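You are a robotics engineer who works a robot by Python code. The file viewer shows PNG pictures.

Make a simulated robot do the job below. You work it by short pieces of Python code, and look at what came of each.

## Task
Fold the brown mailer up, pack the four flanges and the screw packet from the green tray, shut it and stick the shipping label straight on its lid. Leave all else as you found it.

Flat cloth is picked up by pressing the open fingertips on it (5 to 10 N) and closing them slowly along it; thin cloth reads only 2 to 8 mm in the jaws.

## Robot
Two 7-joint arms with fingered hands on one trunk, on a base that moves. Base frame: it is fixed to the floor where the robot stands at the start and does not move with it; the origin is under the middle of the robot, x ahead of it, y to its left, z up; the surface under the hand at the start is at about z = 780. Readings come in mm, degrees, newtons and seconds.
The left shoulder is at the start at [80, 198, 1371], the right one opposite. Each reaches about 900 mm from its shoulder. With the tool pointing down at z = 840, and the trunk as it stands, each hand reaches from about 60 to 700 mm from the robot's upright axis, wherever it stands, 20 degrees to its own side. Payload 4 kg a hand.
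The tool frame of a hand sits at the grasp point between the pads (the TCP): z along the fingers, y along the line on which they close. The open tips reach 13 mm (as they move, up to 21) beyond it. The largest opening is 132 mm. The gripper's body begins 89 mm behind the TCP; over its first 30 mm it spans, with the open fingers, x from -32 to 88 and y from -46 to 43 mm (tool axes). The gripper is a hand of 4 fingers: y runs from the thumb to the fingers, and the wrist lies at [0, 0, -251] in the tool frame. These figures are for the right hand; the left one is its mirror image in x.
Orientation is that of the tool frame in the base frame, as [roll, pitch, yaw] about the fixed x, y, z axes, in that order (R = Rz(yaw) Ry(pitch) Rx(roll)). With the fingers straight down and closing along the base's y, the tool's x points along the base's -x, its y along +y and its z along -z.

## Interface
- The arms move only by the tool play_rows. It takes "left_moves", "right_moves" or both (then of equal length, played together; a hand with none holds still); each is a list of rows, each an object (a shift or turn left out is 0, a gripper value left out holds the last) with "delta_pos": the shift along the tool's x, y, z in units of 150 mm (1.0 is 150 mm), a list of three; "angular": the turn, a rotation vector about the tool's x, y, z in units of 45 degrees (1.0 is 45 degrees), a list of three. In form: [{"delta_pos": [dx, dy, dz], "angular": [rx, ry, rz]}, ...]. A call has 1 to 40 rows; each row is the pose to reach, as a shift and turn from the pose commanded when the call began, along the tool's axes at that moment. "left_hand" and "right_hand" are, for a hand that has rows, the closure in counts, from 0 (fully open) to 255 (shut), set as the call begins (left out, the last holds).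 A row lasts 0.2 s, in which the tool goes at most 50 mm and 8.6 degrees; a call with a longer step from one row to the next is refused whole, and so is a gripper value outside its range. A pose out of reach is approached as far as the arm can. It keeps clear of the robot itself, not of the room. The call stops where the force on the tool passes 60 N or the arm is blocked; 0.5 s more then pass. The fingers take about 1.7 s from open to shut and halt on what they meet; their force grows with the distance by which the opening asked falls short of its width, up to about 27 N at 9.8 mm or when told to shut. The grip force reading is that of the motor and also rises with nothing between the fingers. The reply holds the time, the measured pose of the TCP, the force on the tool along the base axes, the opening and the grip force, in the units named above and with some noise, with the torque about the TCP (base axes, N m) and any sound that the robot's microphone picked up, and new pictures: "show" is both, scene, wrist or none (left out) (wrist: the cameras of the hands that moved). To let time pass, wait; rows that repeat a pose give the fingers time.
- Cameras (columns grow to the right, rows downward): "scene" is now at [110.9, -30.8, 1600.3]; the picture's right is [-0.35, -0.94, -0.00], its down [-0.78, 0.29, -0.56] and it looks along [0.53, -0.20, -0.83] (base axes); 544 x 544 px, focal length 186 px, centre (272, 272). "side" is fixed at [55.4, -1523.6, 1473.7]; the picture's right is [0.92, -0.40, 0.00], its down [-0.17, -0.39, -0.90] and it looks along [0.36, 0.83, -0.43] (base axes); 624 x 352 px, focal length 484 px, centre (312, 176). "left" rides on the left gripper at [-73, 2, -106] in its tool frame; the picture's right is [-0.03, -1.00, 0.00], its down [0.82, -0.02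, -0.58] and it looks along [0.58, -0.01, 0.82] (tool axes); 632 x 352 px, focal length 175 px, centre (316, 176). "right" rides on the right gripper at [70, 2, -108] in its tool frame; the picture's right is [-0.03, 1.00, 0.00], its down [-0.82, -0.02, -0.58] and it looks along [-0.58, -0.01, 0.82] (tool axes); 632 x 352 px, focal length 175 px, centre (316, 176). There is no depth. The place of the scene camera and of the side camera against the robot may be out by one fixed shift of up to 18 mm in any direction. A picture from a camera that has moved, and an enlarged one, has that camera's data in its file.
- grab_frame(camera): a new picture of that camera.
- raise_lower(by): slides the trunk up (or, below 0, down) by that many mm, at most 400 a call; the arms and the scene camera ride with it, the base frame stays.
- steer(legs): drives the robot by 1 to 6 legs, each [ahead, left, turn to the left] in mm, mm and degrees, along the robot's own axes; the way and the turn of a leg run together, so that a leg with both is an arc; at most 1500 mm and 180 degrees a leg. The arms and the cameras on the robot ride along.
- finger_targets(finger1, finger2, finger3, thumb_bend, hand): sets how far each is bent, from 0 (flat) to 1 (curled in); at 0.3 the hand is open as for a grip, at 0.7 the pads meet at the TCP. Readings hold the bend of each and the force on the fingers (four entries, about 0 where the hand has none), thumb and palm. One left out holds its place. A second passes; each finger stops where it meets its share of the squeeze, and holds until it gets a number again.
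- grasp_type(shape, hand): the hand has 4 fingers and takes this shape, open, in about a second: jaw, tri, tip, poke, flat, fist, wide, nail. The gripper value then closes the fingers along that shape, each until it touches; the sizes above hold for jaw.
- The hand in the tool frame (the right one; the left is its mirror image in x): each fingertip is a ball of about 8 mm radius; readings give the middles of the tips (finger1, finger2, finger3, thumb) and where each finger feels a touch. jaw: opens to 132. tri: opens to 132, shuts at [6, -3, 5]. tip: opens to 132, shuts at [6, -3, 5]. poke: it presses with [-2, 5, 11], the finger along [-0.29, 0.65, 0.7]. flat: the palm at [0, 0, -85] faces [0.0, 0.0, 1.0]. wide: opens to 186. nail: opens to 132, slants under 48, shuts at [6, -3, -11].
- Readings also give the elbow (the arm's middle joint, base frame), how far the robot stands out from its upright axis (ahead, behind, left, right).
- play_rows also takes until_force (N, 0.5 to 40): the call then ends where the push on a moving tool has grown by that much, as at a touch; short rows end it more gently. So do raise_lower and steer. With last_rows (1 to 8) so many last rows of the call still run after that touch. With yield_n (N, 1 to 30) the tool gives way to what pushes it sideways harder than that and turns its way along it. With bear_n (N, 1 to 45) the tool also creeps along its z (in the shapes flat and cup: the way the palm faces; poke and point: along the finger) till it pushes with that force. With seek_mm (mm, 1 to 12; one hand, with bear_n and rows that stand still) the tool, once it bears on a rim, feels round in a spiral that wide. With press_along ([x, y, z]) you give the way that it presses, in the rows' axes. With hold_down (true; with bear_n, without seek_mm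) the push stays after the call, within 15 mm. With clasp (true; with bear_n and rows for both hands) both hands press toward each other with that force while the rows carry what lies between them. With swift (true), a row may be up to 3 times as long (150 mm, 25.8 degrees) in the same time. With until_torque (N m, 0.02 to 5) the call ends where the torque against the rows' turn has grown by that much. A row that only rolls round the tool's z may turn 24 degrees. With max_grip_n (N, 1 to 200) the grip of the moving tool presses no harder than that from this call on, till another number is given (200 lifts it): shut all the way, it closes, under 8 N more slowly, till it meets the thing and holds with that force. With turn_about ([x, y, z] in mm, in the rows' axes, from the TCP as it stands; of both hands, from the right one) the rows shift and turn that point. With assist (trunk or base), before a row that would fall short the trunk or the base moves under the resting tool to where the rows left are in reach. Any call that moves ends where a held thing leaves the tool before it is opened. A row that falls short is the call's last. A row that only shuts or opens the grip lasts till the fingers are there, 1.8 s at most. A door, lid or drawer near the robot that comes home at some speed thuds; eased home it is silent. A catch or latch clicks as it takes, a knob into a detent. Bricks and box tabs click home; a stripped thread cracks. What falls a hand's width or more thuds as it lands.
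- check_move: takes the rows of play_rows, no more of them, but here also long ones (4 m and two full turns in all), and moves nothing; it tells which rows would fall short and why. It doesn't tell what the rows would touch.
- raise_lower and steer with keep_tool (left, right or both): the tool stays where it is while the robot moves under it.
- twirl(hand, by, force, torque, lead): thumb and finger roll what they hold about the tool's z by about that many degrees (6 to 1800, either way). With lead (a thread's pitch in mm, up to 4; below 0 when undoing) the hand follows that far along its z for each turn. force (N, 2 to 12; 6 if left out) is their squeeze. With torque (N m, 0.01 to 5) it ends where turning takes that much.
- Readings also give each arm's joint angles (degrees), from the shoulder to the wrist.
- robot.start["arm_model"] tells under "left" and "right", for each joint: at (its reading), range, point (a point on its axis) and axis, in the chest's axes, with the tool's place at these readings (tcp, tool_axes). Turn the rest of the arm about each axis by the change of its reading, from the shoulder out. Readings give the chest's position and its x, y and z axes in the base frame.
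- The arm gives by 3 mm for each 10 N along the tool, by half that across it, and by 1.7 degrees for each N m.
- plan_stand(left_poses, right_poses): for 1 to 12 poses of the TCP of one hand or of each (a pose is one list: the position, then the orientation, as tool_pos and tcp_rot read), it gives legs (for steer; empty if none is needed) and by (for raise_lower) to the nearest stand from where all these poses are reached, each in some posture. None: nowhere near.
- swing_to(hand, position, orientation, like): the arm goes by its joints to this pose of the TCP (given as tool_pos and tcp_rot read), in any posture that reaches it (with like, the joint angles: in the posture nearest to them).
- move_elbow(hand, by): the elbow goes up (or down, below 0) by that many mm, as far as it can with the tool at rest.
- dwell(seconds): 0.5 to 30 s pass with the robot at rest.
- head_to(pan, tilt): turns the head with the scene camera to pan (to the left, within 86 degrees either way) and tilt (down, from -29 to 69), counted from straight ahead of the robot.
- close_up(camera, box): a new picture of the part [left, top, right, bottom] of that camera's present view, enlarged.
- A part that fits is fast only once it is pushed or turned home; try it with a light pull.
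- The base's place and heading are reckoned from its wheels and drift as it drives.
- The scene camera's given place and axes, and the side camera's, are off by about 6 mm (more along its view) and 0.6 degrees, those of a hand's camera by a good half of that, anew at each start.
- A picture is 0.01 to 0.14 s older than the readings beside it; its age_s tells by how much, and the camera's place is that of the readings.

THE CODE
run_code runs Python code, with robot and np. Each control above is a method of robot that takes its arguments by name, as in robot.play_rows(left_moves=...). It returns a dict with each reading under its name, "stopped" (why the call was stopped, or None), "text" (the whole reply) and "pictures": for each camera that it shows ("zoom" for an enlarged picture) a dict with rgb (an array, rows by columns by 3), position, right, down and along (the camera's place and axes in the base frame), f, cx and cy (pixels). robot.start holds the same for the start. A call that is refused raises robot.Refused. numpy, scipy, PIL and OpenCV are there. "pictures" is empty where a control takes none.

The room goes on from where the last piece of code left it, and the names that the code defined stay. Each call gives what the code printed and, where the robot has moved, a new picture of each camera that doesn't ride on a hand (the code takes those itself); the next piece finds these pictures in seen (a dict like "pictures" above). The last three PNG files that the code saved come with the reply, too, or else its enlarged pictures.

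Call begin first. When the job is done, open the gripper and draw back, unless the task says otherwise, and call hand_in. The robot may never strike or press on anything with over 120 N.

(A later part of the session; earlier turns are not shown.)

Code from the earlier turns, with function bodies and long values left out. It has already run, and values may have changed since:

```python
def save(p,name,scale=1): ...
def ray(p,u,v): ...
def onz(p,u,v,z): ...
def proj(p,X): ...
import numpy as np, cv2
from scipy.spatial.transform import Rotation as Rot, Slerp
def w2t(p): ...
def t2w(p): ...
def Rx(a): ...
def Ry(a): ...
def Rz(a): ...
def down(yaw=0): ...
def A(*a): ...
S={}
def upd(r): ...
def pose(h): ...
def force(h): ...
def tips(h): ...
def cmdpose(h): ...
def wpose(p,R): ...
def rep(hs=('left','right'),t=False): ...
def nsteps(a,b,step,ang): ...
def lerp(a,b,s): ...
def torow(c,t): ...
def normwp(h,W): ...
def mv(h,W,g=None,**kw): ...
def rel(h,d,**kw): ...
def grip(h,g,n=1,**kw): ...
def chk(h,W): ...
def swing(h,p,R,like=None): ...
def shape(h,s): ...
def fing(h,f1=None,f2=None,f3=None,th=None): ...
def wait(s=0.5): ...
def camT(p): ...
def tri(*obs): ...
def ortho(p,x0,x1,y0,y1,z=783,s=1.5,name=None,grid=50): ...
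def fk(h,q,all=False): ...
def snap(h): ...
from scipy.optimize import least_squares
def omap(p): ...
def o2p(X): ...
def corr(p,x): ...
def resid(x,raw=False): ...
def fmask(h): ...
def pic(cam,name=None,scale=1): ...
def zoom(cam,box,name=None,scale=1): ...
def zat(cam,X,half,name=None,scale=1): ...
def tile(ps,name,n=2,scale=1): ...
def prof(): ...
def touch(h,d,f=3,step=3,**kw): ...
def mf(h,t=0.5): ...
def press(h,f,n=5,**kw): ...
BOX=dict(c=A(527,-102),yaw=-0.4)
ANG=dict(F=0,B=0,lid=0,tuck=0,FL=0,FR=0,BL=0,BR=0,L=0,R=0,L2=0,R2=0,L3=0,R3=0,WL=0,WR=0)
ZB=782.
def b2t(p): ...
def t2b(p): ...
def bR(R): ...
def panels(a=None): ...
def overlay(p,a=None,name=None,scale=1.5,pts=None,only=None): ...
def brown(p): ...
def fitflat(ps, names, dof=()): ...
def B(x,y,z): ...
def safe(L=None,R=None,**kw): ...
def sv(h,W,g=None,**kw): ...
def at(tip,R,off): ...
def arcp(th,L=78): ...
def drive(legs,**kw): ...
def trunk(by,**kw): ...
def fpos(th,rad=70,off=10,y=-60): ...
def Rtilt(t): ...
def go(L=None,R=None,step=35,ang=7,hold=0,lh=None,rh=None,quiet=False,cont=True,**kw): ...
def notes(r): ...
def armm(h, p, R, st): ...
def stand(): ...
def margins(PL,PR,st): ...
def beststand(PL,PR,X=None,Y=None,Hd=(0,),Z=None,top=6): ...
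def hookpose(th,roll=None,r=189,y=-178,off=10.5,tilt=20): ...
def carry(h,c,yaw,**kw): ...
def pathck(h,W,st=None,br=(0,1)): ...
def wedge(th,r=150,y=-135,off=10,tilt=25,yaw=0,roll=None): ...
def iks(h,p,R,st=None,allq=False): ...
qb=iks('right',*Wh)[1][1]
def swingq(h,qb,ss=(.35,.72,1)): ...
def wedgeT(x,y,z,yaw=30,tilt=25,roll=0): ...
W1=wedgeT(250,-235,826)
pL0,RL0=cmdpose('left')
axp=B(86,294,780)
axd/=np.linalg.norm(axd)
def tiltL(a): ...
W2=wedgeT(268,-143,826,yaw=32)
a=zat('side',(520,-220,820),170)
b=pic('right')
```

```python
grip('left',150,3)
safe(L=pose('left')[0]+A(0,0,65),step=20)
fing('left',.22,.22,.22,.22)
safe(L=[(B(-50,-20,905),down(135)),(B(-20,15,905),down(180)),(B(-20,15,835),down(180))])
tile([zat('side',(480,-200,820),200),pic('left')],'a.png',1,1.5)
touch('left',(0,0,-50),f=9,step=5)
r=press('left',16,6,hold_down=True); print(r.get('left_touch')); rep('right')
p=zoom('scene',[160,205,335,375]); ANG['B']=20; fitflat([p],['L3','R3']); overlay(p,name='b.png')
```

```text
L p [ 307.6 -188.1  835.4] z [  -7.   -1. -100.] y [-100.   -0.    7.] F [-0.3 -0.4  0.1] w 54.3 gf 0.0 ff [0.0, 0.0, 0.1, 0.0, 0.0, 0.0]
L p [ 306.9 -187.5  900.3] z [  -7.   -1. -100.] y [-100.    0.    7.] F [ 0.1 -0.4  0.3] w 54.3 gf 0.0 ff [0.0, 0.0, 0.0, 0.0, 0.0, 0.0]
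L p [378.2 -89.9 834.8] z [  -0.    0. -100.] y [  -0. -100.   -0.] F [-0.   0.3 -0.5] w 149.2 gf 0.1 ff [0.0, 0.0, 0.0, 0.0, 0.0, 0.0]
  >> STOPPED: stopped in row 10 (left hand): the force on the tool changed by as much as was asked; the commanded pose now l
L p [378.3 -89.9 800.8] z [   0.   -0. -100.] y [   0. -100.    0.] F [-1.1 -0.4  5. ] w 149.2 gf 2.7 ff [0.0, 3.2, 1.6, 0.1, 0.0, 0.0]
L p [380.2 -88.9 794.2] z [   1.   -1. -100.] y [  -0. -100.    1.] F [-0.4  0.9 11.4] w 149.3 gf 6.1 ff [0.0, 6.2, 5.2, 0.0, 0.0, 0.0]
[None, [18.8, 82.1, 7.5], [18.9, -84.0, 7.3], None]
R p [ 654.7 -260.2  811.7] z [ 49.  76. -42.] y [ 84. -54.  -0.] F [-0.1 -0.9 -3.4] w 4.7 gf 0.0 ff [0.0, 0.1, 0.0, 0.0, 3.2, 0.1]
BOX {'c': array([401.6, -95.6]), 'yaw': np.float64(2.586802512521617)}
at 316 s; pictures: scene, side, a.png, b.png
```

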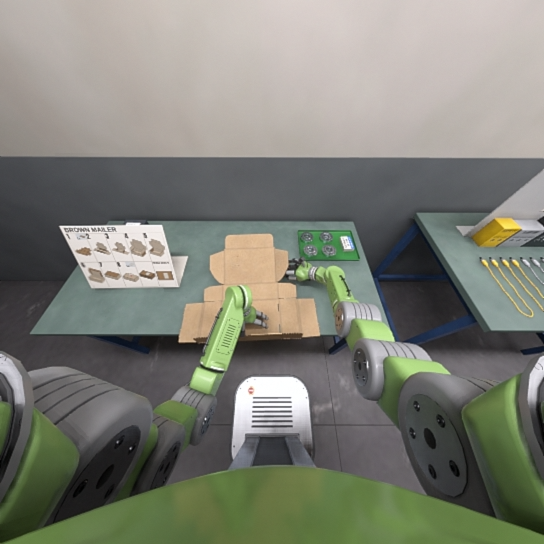

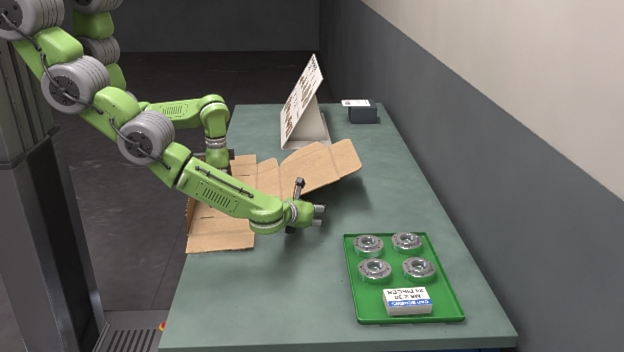

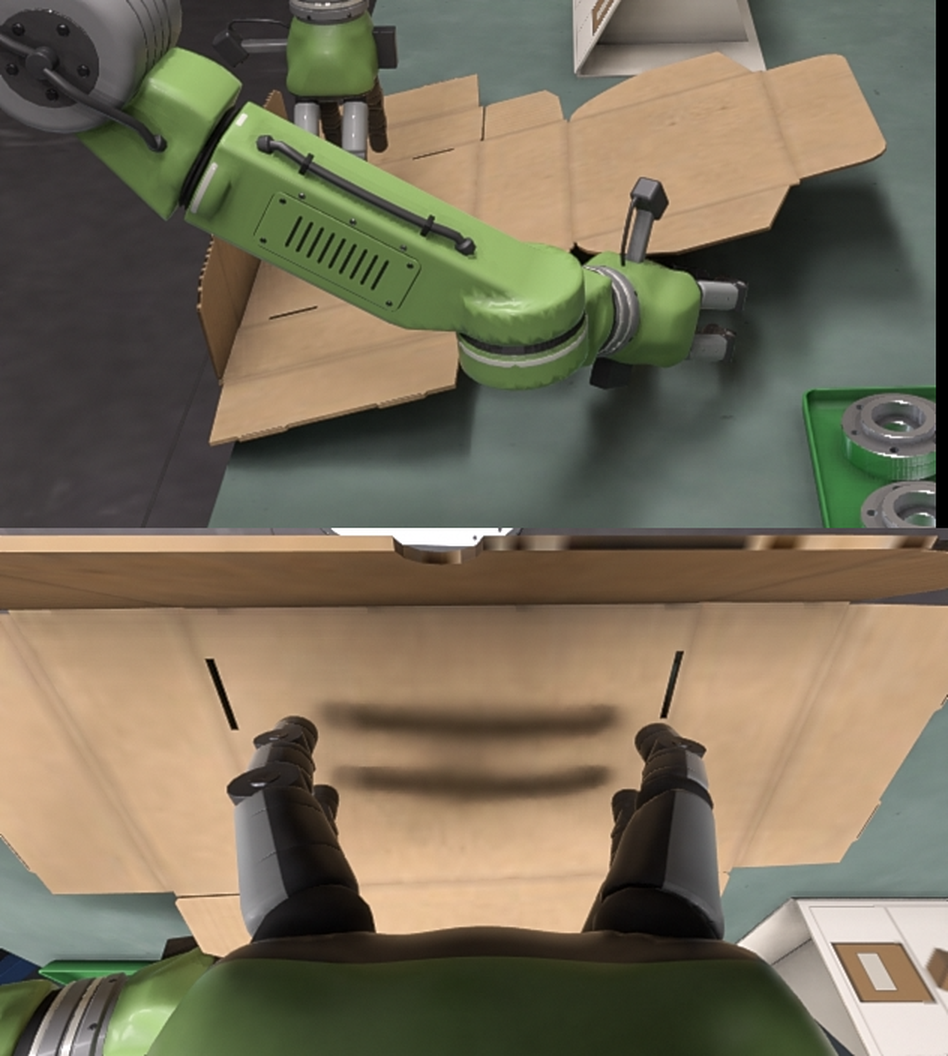

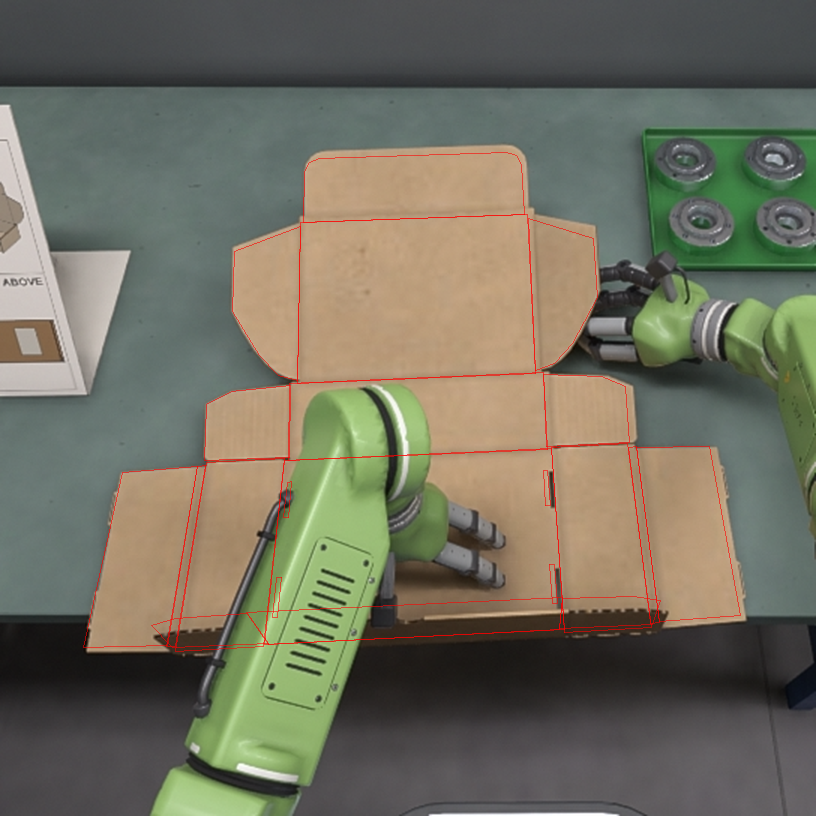

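```python
r=press('left',22,8,hold_down=True); print(r.get('left_touch'),S['left_fingertips'])
p=zoom('scene',[160,205,335,375]); fitflat([p],['L3','R3'])
pR,RR=pose('right'); tp=t2b(pR+RR@A(18,0,5)); print(tp)
def wedge2(th,r=180,y=-143,off=10,tilt=25,yaw=0,roll=0):
    tip=B(89,y,ZB)+bR(Ry(-th))@A(r,0,-off)
    return at(tip,bR(Rz(-yaw)@Rx(90-tilt)@down(-90)@Rz(-roll)),(18,0,5))
for th,yw,ro in [(25,28,12),(35,22,28),(45,16,42),(55,10,55)]:
    r=safe(R=wedge2(th,178,-140,yaw=yw,roll=ro,tilt=22),step=8,ang=4,quiet=True); print(th,mf('right'),S['right_finger forces'],r.get('right_touch')); rep('left')
ANG['B']=55
tile([overlay(zat('side',(500,-200,880),220),scale=1.5),overlay(pic('right'),scale=1.5)],'a.png',1)
```

```text
L p [380.5 -89.9 790.3] z [   1.   -1. -100.] y [  -0. -100.    1.] F [ 1.1  2.5 20.8] w 152.0 gf 9.9 ff [4.7, 7.4, 1.4, 0.0, 7.4, 0.0]
[[-17.9, 83.2, 6.4], [18.3, 82.4, 8.4], [18.9, -84.7, 6.3], [-19.0, -85.3, 6.2]] [[-18.2, 83.4, 1.2], [17.6, 82.3, 1.9], [18.4, -83.9, 0.4], [-17.7, -84.4, 0.4]]
BOX {'c': array([ 396.3, -100.2]), 'yaw': np.float64(2.410951890833411)}
[ 258.  -160.4  826.2]
25 [ 1.1 -2.  -1.7] [0.0, 0.0, 0.1, 0.0, 2.8, 0.1] [None, None, None, [26.1, -44.6, -38.5]]
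L p [380.5 -89.9 790.3] z [   1.   -1. -100.] y [  -0. -100.    1.] F [ 0.5  2.7 21.1] w 152.1 gf 10.9 ff [4.7, 7.2, 1.5, 0.1, 7.3, 0.0]
35 [ 1.4 -1.4 -2.2] [0.0, 0.1, 0.0, 0.0, 2.5, 0.0] [None, None, None, [25.8, -13.1, 7.5]]
L p [380.5 -89.9 790.3] z [   1.   -1. -100.] y [  -0. -100.    1.] F [-0.2  3.  20.7] w 152.1 gf 10.5 ff [4.6, 7.2, 1.5, 0.1, 7.2, 0.0]
45 [ 1.5 -0.1 -1.3] [0.0, 0.0, 0.0, 0.1, 1.9, 0.0] [None, None, None, [25.2, -11.2, 5.9]]
L p [380.7 -90.2 789.9] z [   1.   -0. -100.] y [  -0. -100.    0.] F [-1.3  3.6 22.3] w 153.9 gf 10.7 ff [1.2, 10.2, 4.6, 0.1, 6.1, 0.0]
55 [ 1.8 -1.2 -0.9] [1.8, 0.1, 0.1, 0.1, 0.6, 0.1] [[25.4, 10.0, 5.7], None, None, [26.8, -10.9, 7.1]]
L p [380.7 -90.2 790.2] z [   1.   -1. -100.] y [   0. -100.    1.] F [-1.6  4.4 23.8] w 151.8 gf 11.6 ff [3.4, 9.5, 3.6, 0.0, 6.5, 0.0]
at 325 s; pictures: scene, side, a.png
```

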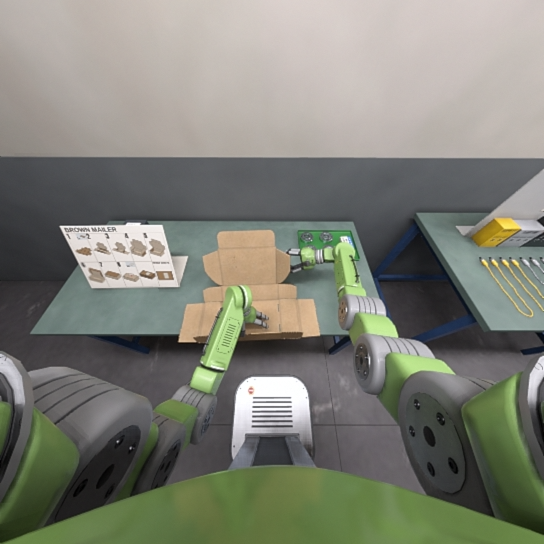

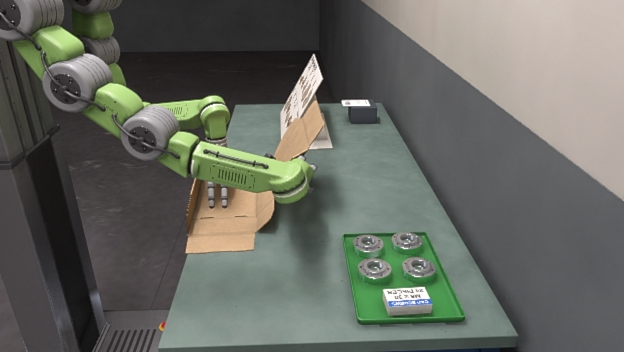

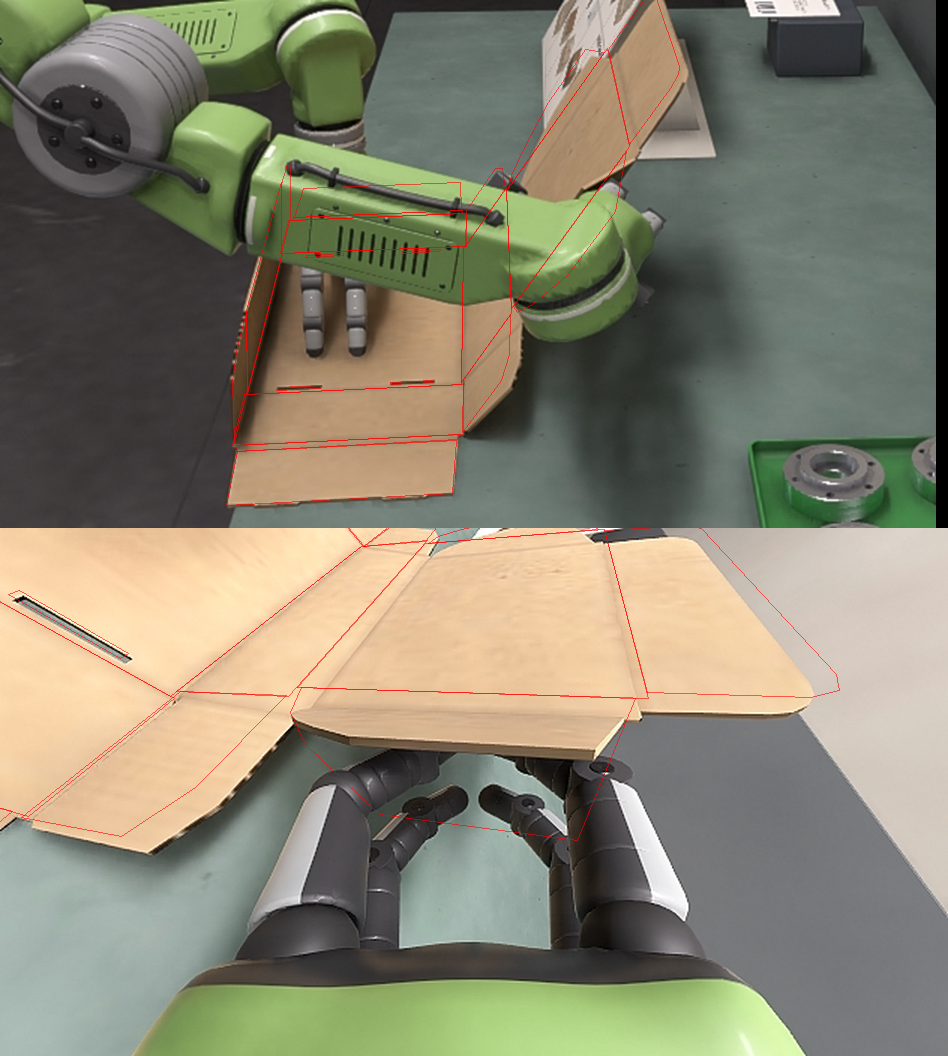

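```python
safe(R=wedge2(55,178,-112,yaw=3,roll=55,tilt=15),step=6,ang=3,quiet=True); print(S['right_finger forces'],S.get('right_touch'))
for th,yw,ro in [(65,0,65),(75,0,75),(85,0,85)]:
    r=safe(R=wedge2(th,170,-112,yaw=yw,roll=ro,tilt=15),step=8,ang=4,quiet=True); print(th,mf('right'),S['right_finger forces'],r.get('right_touch')); rep('left')
ANG['B']=80;ANG['lid']=9;ANG['WR']=15
tile([overlay(zat('side',(450,-200,900),220),scale=1.5),overlay(pic('right'),scale=1.5)],'a.png',1)
```

```text
Traceback (most recent call last):
  File "code44", line 2, in <module>
    safe(R=wedge2(55,178,-112,yaw=3,roll=55,tilt=15),step=6,ang=3,quiet=True); print(S['right_finger forces'],S.get('right_touch'))
    ~~~~^^^^^^^^^^^^^^^^^^^^^^^^^^^^^^^^^^^^^^^^^^^^^^^^^^^^^^^^^^^^^^^^^^^^^
  File "code21", line 9, in safe
    if not t.startswith('every row is in reach'): raise RuntimeError('check: '+t)
                                                  ^^^^^^^^^^^^^^^^^^^^^^^^^^^^^^^
RuntimeError: check: right hand would fall short: row 1 (row 1: the arm is stretched; short by 8.0 mm and 3.0 degrees; the last pose is in reach with the trunk moved by -150.0 mm; with assist the robot looks for a place from which the rows are in reach)
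right fingertips at the last pose, as now bent (base frame): [[499.0, -401.0, 930.0], [524.0, -416.0, 910.0], [511.0, -416.0, 893.0], [485.0, -400.0, 913.0]]
at 325 s; pictures: scene, side
```

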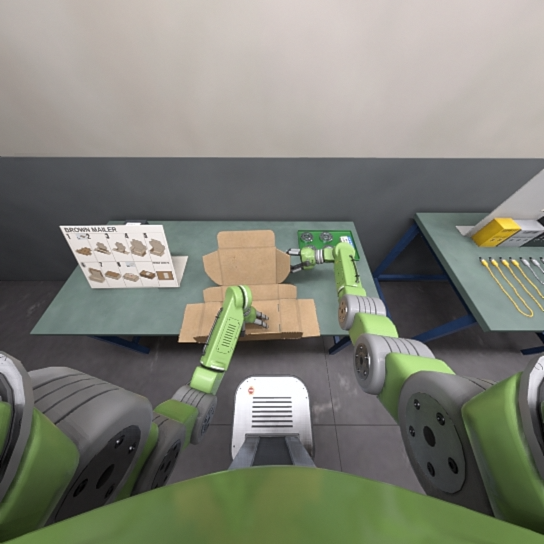

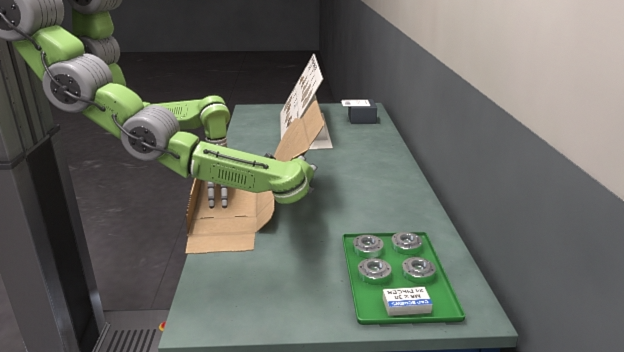

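```python
for th,yw,ro,y,r_ in [(60,7,60,-125,170),(67,2,67,-112,165),(76,0,76,-112,160),(86,0,86,-112,160)]:
    r=safe(R=wedge2(th,r_,y,yaw=yw,roll=ro,tilt=20),step=6,ang=4,quiet=True); print(th,mf('right'),S['right_finger forces'],r.get('right_touch')); rep('left')
ANG['B']=80;ANG['lid']=9;ANG['WR']=15
tile([overlay(zat('side',(450,-200,900),220),scale=1.5),overlay(pic('right'),scale=1.5)],'a.png',1)
```

```text
60 [ 2.3 -3.1 -0.3] [0.5, 0.0, 0.0, 0.0, 2.7, 0.1] [[25.4, 12.0, 3.7], None, None, [23.8, -9.6, 6.1]]
L p [380.8 -90.3 790.2] z [   1.   -1. -100.] y [   0. -100.    1.] F [-2.   4.7 22.4] w 151.8 gf 11.5 ff [3.5, 9.2, 3.7, 0.0, 6.2, 0.0]
67 [ 2.6 -1.3  0. ] [0.0, 0.1, 0.0, 0.0, 2.3, 0.0] [None, None, None, [25.8, -16.1, -2.7]]
L p [380.8 -90.3 790.2] z [   1.   -1. -100.] y [   0. -100.    1.] F [-1.6  4.2 21.2] w 151.7 gf 11.3 ff [3.7, 9.0, 3.8, 0.0, 6.3, 0.0]
76 [2.1 0.8 1. ] [0.0, 0.1, 0.1, 0.0, 1.9, 0.0] [None, None, None, [24.3, -14.9, -2.2]]
L p [380.7 -90.2 790.2] z [   1.   -1. -100.] y [   0. -100.    1.] F [-1.   3.7 21.9] w 151.7 gf 11.0 ff [3.8, 8.7, 4.0, 0.1, 6.2, 0.1]
86 [ 1.8  0.1 -0.1] [0.1, 0.1, 0.0, 0.0, 1.6, 0.0] [None, None, None, [24.9, -15.0, 0.6]]
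L p [380.8 -90.3 790.1] z [   1.   -1. -100.] y [   0. -100.    1.] F [-2.3  4.2 22.9] w 151.7 gf 11.1 ff [3.8, 8.6, 4.0, 0.0, 6.3, 0.1]
at 333 s; pictures: scene, side, a.png
```

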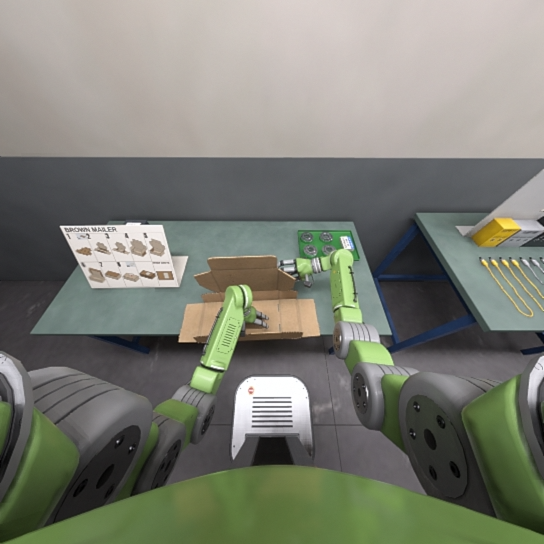

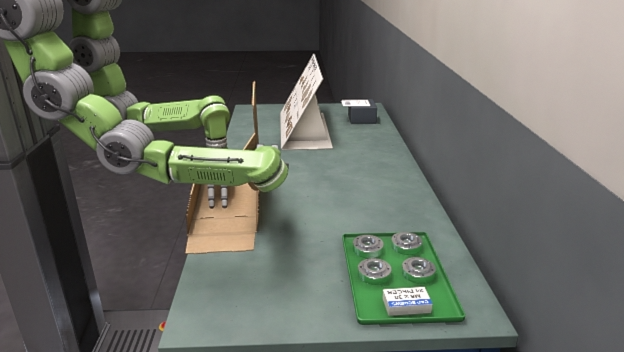

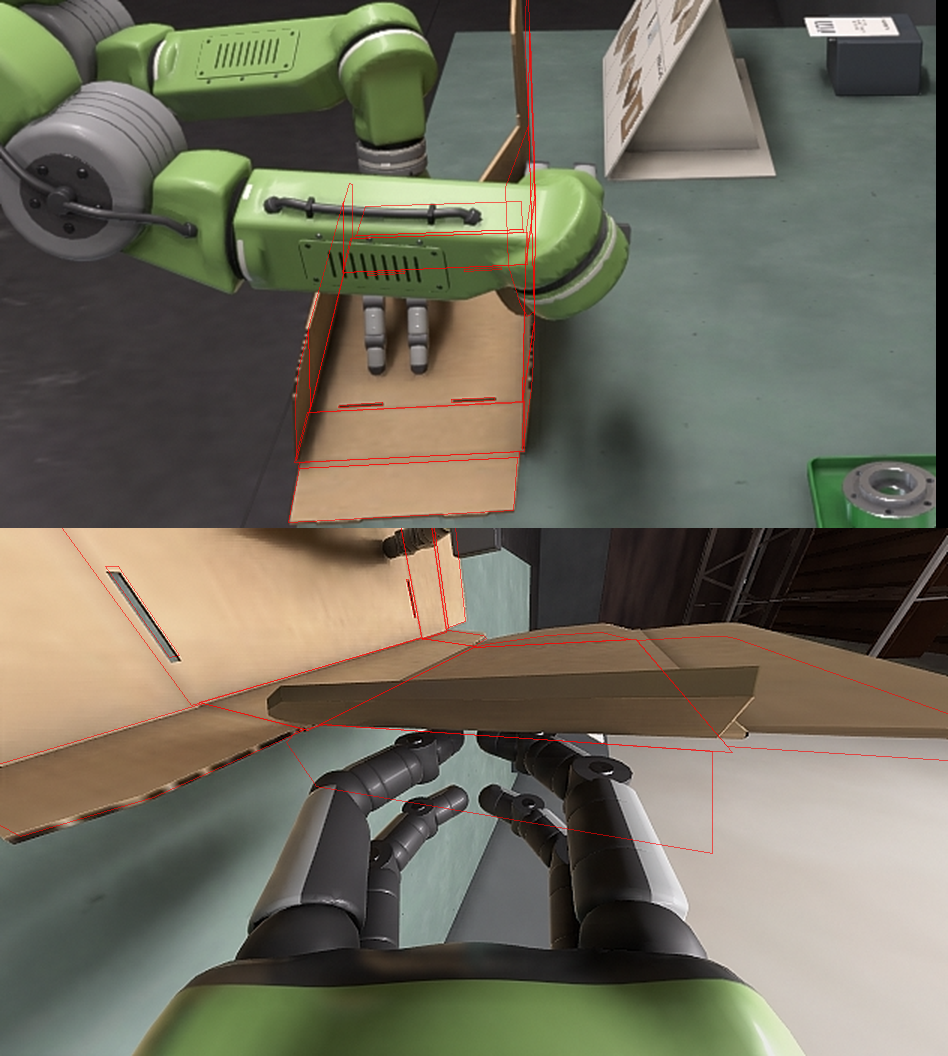

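```python
for th,yw,ro,y,r_ in [(70,2,70,-118,160),(58,8,60,-122,160),(48,14,50,-125,160),(40,18,42,-125,160)]:
    r=safe(R=wedge2(th,r_,y,yaw=yw,roll=ro,tilt=20),step=8,ang=4,quiet=True); print(th,S['right_finger forces'])
safe(L=pose('left')[0]+A(0,0,125),step=20)
shape('left','jaw')
safe(L=[(B(-10,150,915),down(135)),(B(2,262,880),bR(down(90))),(B(2,262,803),bR(down(90)))])
r=press('left',22,7,hold_down=True); print(r.get('left_touch'))
p=zoom('scene',[160,205,335,375]); ANG.update(B=45,lid=0,WR=20); overlay(p,name='b.png')
tile([overlay(zat('side',(450,-200,900),220),scale=1.5),overlay(pic('left'),scale=1.5)],'a.png',1)
```

```text
70 [0.1, 0.0, 0.1, 0.0, 0.7, 0.0]
58 [0.6, 0.0, 0.0, 0.0, 0.0, 0.0]
48 [0.1, 0.0, 0.0, 0.0, 0.0, 0.0]
40 [0.1, 0.0, 0.0, 0.0, 0.0, 0.0]
L p [380.5 -88.4 916.6] z [   2.    0. -100.] y [   0. -100.   -0.] F [-0.1  0.8 -0.4] w 147.6 gf 0.0 ff [0.1, 0.0, 0.0, 0.0, 0.0, 0.0]
L p [387.  160.3 801. ] z [   1.   -0. -100.] y [-100.   -4.   -1.] F [-0.3 -0.4 -0.3] w 131.5 gf 0.0 ff [0.0, 0.0, 0.1, 0.0, 0.0, 0.0]
L p [387.9 161.  794.5] z [   0.    0. -100.] y [-100.   -4.   -0.] F [-3.3 -0.4 20. ] w 131.8 gf 0.1 ff [8.0, 4.0, 6.9, 0.0, 2.7, 0.0]
[[-18.2, 78.5, 10.9], [19.6, 75.7, 10.7], [18.1, -74.6, 10.6], [-17.9, -73.9, 10.9]]
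at 348 s; pictures: scene, side, b.png, a.png
```

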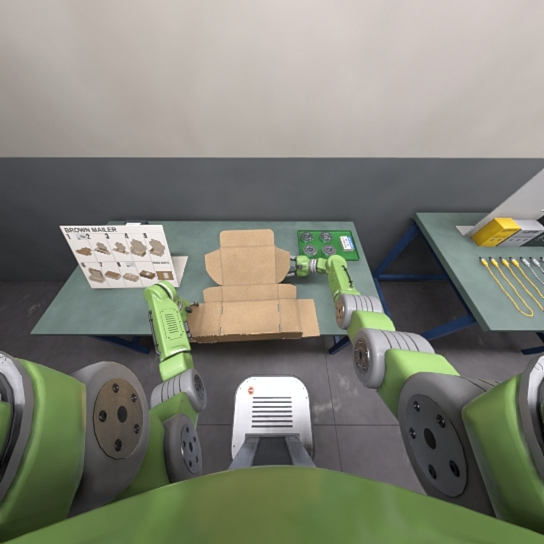

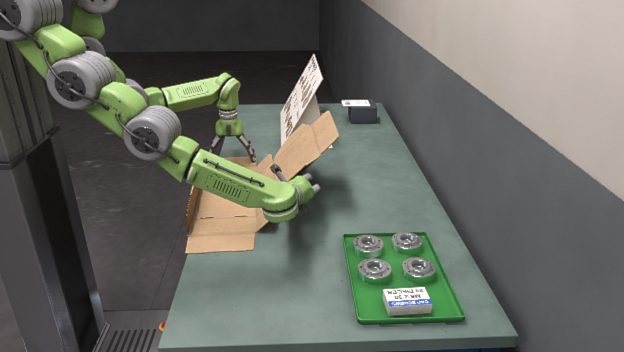

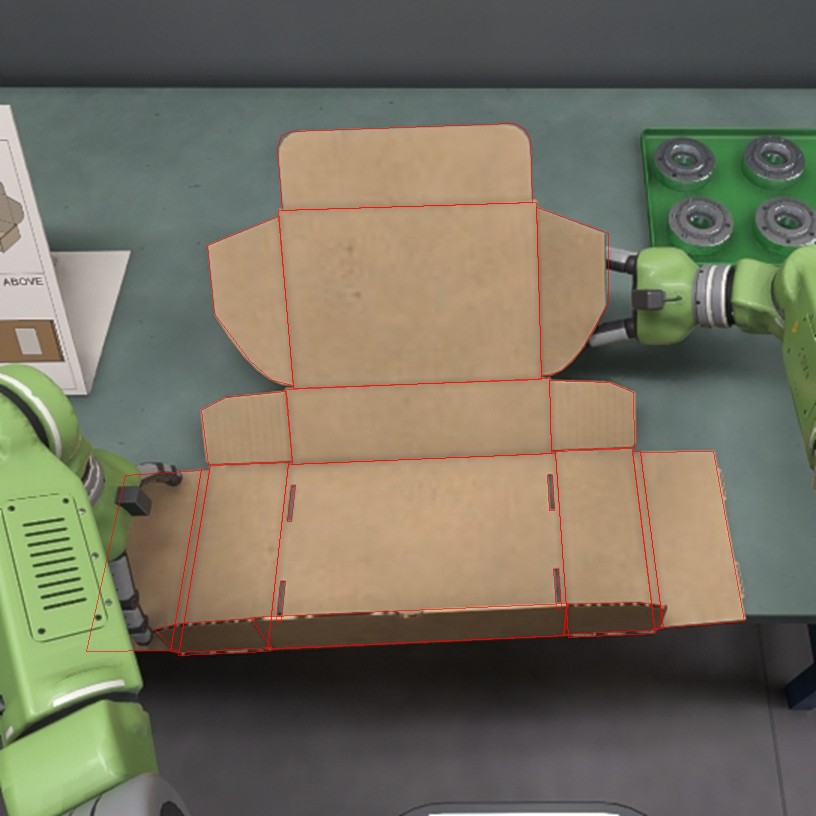

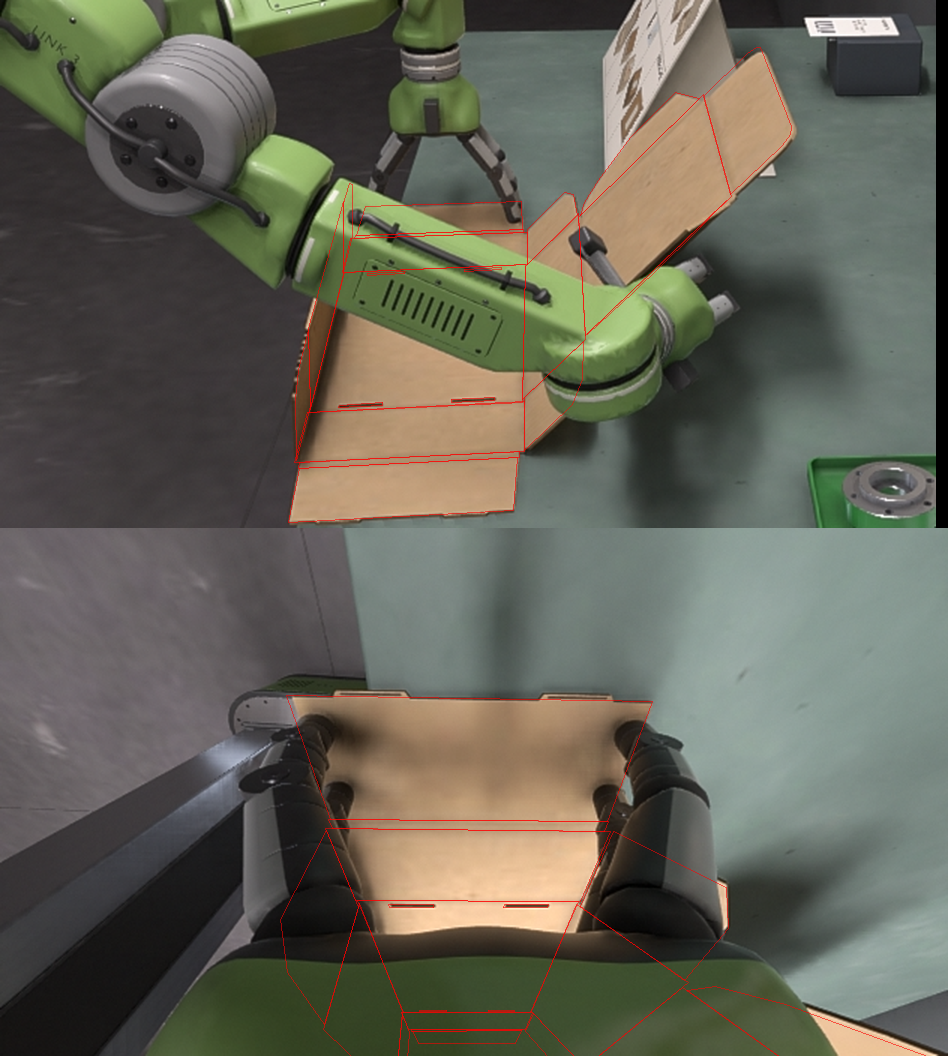

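```python
path=[(52,12,52,-122),(65,3,65,-112),(80,0,80,-108),(95,0,92,-108),(110,0,100,-108),(124,0,103,-108),(134,0,106,-108)]
for th,yw,ro,y in path:
    r=safe(R=wedge2(th,158,y,yaw=yw,roll=ro,tilt=20),step=8,ang=4,quiet=True); print(th,mf('right'),S['right_finger forces'],r.get('right_touch'),force('left'))
ANG.update(B=128,lid=12,WR=20)
tile([overlay(zat('side',(400,-150,900),220),scale=1.5),overlay(pic('right'),scale=1.5),overlay(pic('left'),scale=1.5)],'a.png',1)
```

```text
52 [ 0.4 -0.5 -0.1] [0.2, 0.0, 0.0, 0.1, 0.3, 0.0] None [-3.4 -0.9 20.5]
65 [ 0.3 -0.5  0.4] [0.7, 0.0, 0.1, 0.0, 0.1, 0.0] [[26.0, 27.7, -12.7], None, None, None] [-3.2 -0.1 21.4]
80 [ 1.4 -0.5 -0.2] [0.6, 0.0, 0.0, 0.1, 0.6, 0.0] [[27.1, 29.0, -15.3], None, None, [25.8, -14.2, -1.6]] [-3.7 -0.5 21.2]
95 [ 1.7 -0.3 -0.2] [0.0, 0.0, 0.0, 0.0, 1.1, 0.1] [None, None, None, [26.3, -13.7, 0.3]] [-2.8 -1.8 21.1]
110 [ 1.2  0.3 -0.2] [0.0, 0.0, 0.0, 0.0, 1.3, 0.0] [None, None, None, [25.2, -14.6, 2.5]] [-3.4 -0.6 21.3]
124 [1.1 0.7 1.2] [0.1, 0.0, 0.0, 0.0, 1.2, 0.0] [None, None, None, [25.0, -17.2, 1.8]] [-2.2 -0.8 21.1]
134 [1.2 0.5 1.1] [0.1, 0.1, 0.0, 0.0, 1.3, 0.1] [None, None, None, [23.1, -19.4, 8.3]] [-1.5 -0.9 19.7]
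at 364 s; pictures: scene, side, a.png
```

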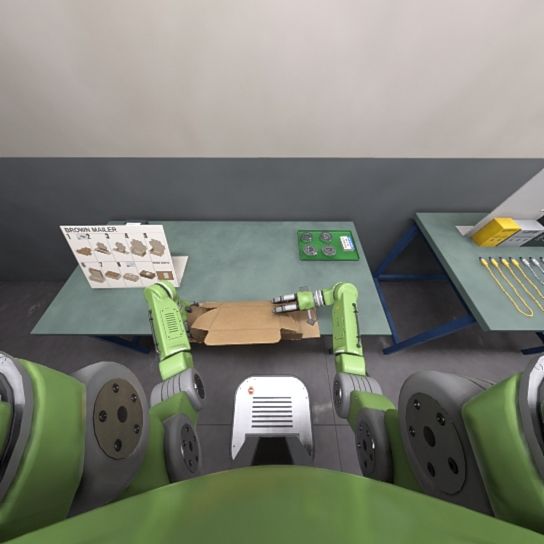

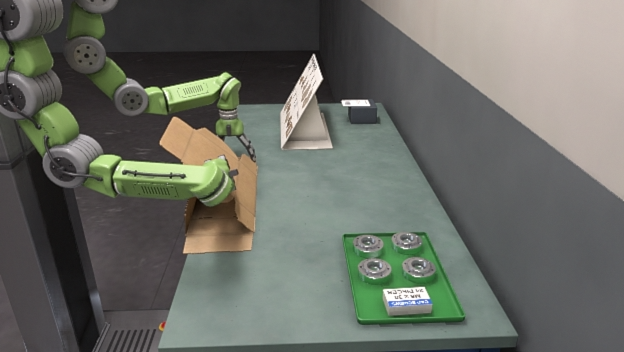

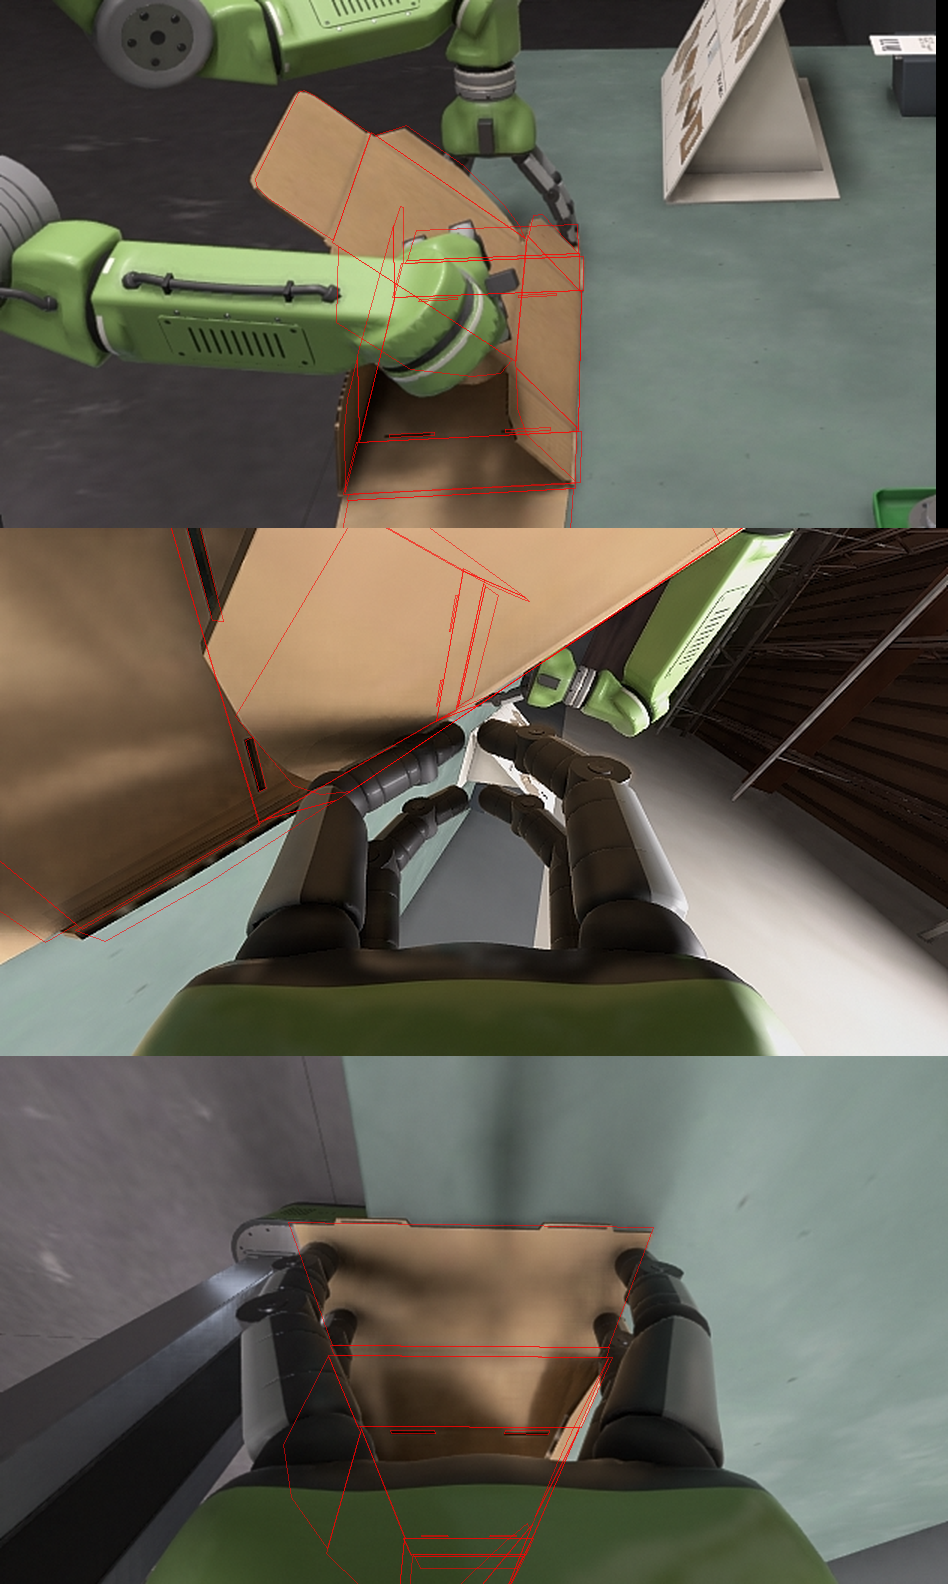

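```python
for th,yw,ro,y in [(120,0,100,-112),(105,0,97,-115),(95,0,92,-115),(86,0,86,-118),(78,0,80,-125)]:
    r=safe(R=wedge2(th,158,y,yaw=yw,roll=ro,tilt=20),step=8,ang=4,quiet=True); print(th,S['right_finger forces'])
wait(1)
ANG.update(B=90,lid=0,WR=20)
tile([overlay(zat('side',(450,-150,920),240),scale=1.5),overlay(pic('right'),scale=1.5)],'a.png',1)
overlay(zoom('scene',[160,215,335,375]),name='b.png')
```

```text
120 [0.0, 0.0, 0.1, 0.0, 0.6, 0.1]
105 [0.1, 0.0, 0.0, 0.0, 0.0, 0.0]
95 [0.1, 0.0, 0.0, 0.1, 0.0, 0.1]
86 [0.0, 0.0, 0.0, 0.0, 0.0, 0.1]
78 [0.0, 0.0, 0.0, 0.0, 0.1, 0.0]
at 371 s; pictures: scene, side, a.png, b.png
```

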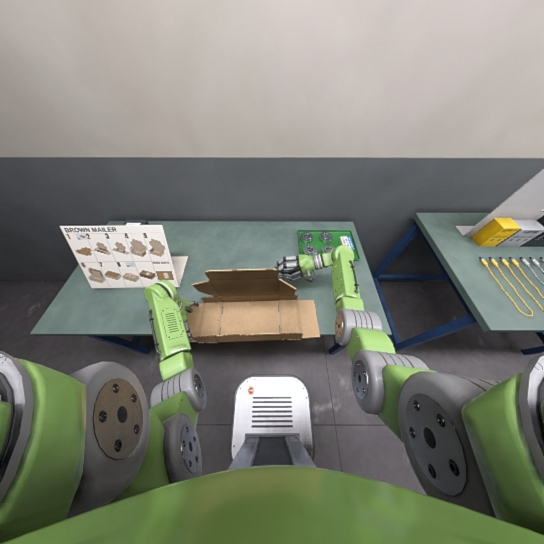

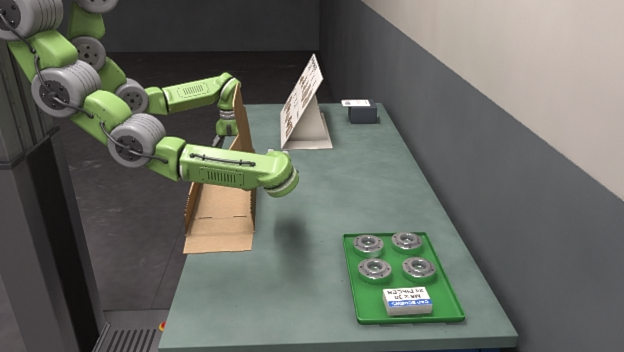

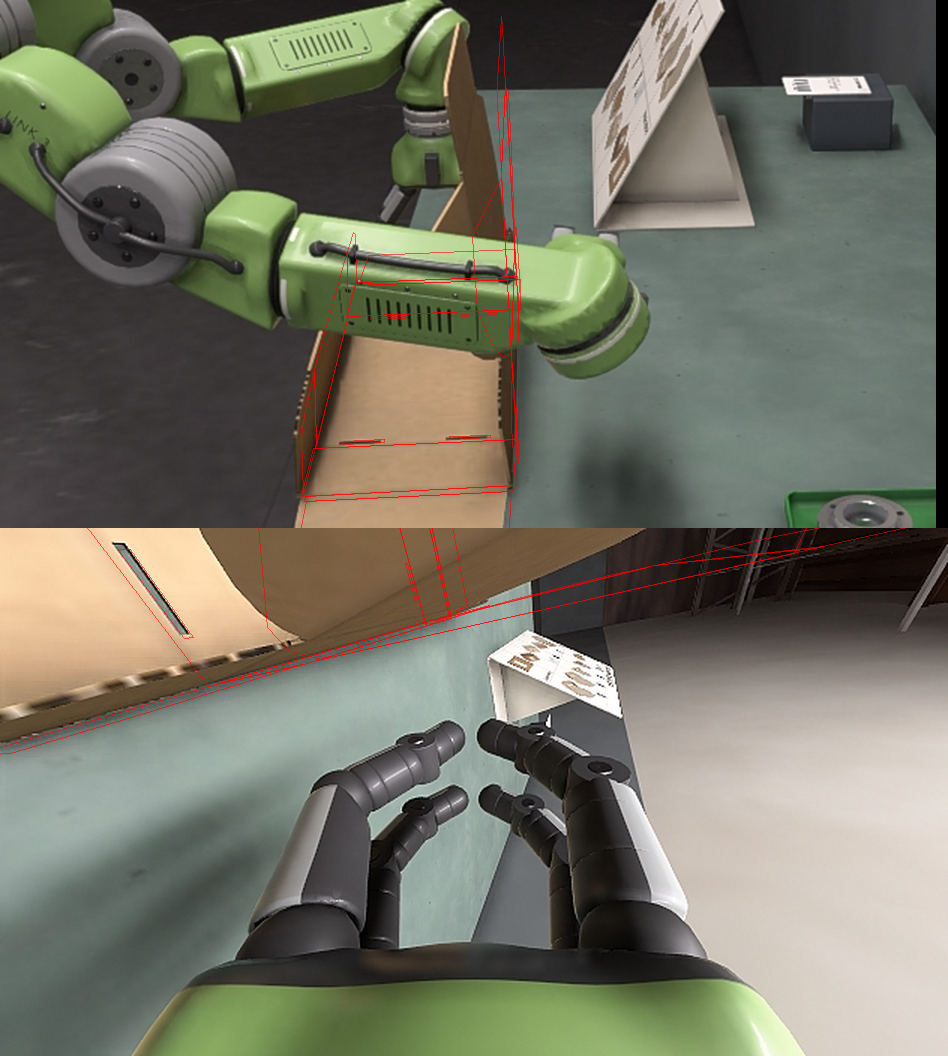

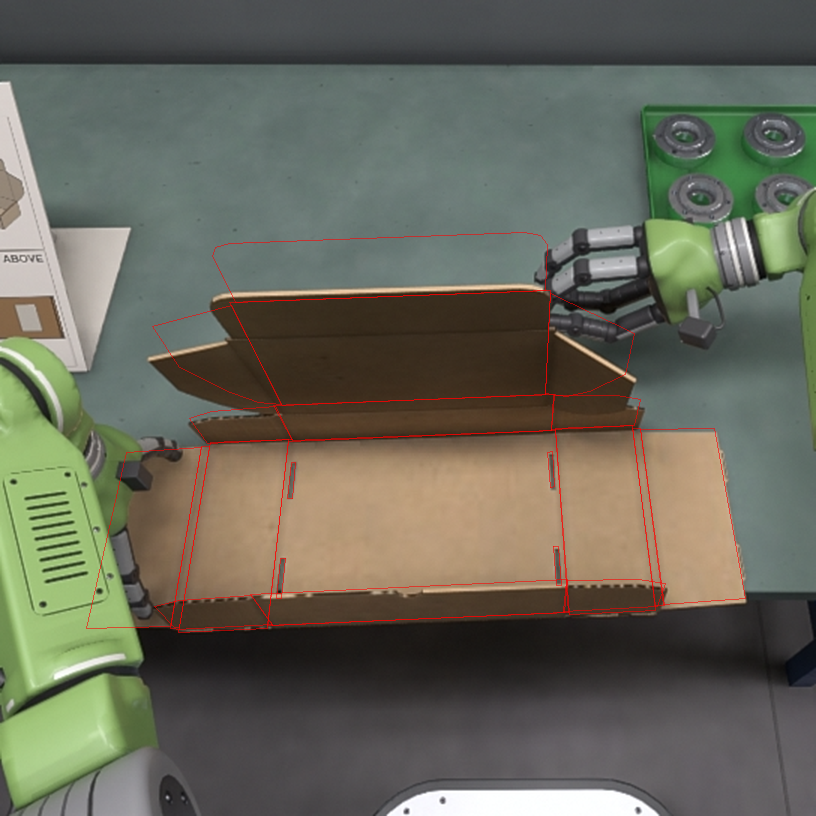

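```python
def fitpts(obs,dofs,pose_=False):
    # obs: (pic,scale,panel,vertex or (v1,v2) edge,u,v)
    def res(x):
        a=dict(zip(dofs,x))
        if pose_: BOX['c']=x[-3:-1].copy();BOX['yaw']=x[-1]
        P=panels(a); o=[]
        for p,s,n,i,u,v in obs:
            if isinstance(i,tuple):
                a_,b_=proj(p,P[n][i[0]])*s,proj(p,P[n][i[1]])*s; d=(b_-a_)/np.linalg.norm(b_-a_); e=A(u,v)-a_; o.append(d[0]*e[1]-d[1]*e[0])
            else: o+=list(proj(p,P[n][i])*s-A(u,v))
        return np.r_[o,(x[:len(dofs)]-x0[:len(dofs)])*0.02]
    x0=np.array([ANG[d] for d in dofs]+([*BOX['c'],BOX['yaw']] if pose_ else []),float)
    s=least_squares(res,x0); e=res(s.x); ANG.update(dict(zip(dofs,s.x))); print({d:round(ANG[d],1) for d in dofs},BOX,'rms',np.sqrt((e**2).mean()).round(1))
ANG.update(B=96,lid=3,WR=25)
Rw=lambda: bR(Rx(62)@down(0))
safe(R=[(B(130,-250,935),Rw()),(B(130,-260,835),Rw())],step=20)
BOX['c']=A(394.5,-100.2);BOX['yaw']=2.0
press('left',9,4,hold_down=True)
p0,R_=cmdpose('left'); pb_=t2b(p0); Rb=Rz(-BOX['yaw'])@R_; BOX['c']=A(378,-102);BOX['yaw']=0
go(L=(b2t(pb_),bR(Rb)),step=3,ang=.5,bear_n=9)
press('left',18,4,hold_down=True)
p=zoom('scene',[160,225,335,385]); fitflat([p],['R3','R']); overlay(p,name='b.png')
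overlay(zat('side',(420,-150,920),240),name='a.png')
```

```text
R p [ 534.1 -356.2  833.9] z [ -4.  88. -47.] y [-2. 47. 88.] F [ 1.   1.1 -0.3] w 4.4 gf 0.0 ff [0.0, 0.0, 0.1, 0.0, 0.0, 0.0]
L p [388.8 160.5 794.2] z [   0.    0. -100.] y [-100.   -4.   -0.] F [ 0.4 -0.3 10.7] w 132.0 gf 0.0 ff [3.4, 3.3, 1.2, 0.0, 2.2, 0.0]
L p [381.2 158.5 795.8] z [  -0.    0. -100.] y [-100.   -1.    0.] F [2.8 0.5 9.3] w 131.1 gf 0.1 ff [0.1, 6.8, 1.4, 0.0, 0.8, 0.0]
L p [382.5 159.4 795. ] z [   0.    0. -100.] y [-100.   -2.   -0.] F [ 3.4  0.1 19.4] w 132.0 gf 0.2 ff [2.2, 10.1, 3.3, 0.1, 3.8, 0.0]
BOX {'c': array([ 385.3, -104.1]), 'yaw': np.float64(1.6448715243596321)}
at 378 s; pictures: scene, side, b.png, a.png
```

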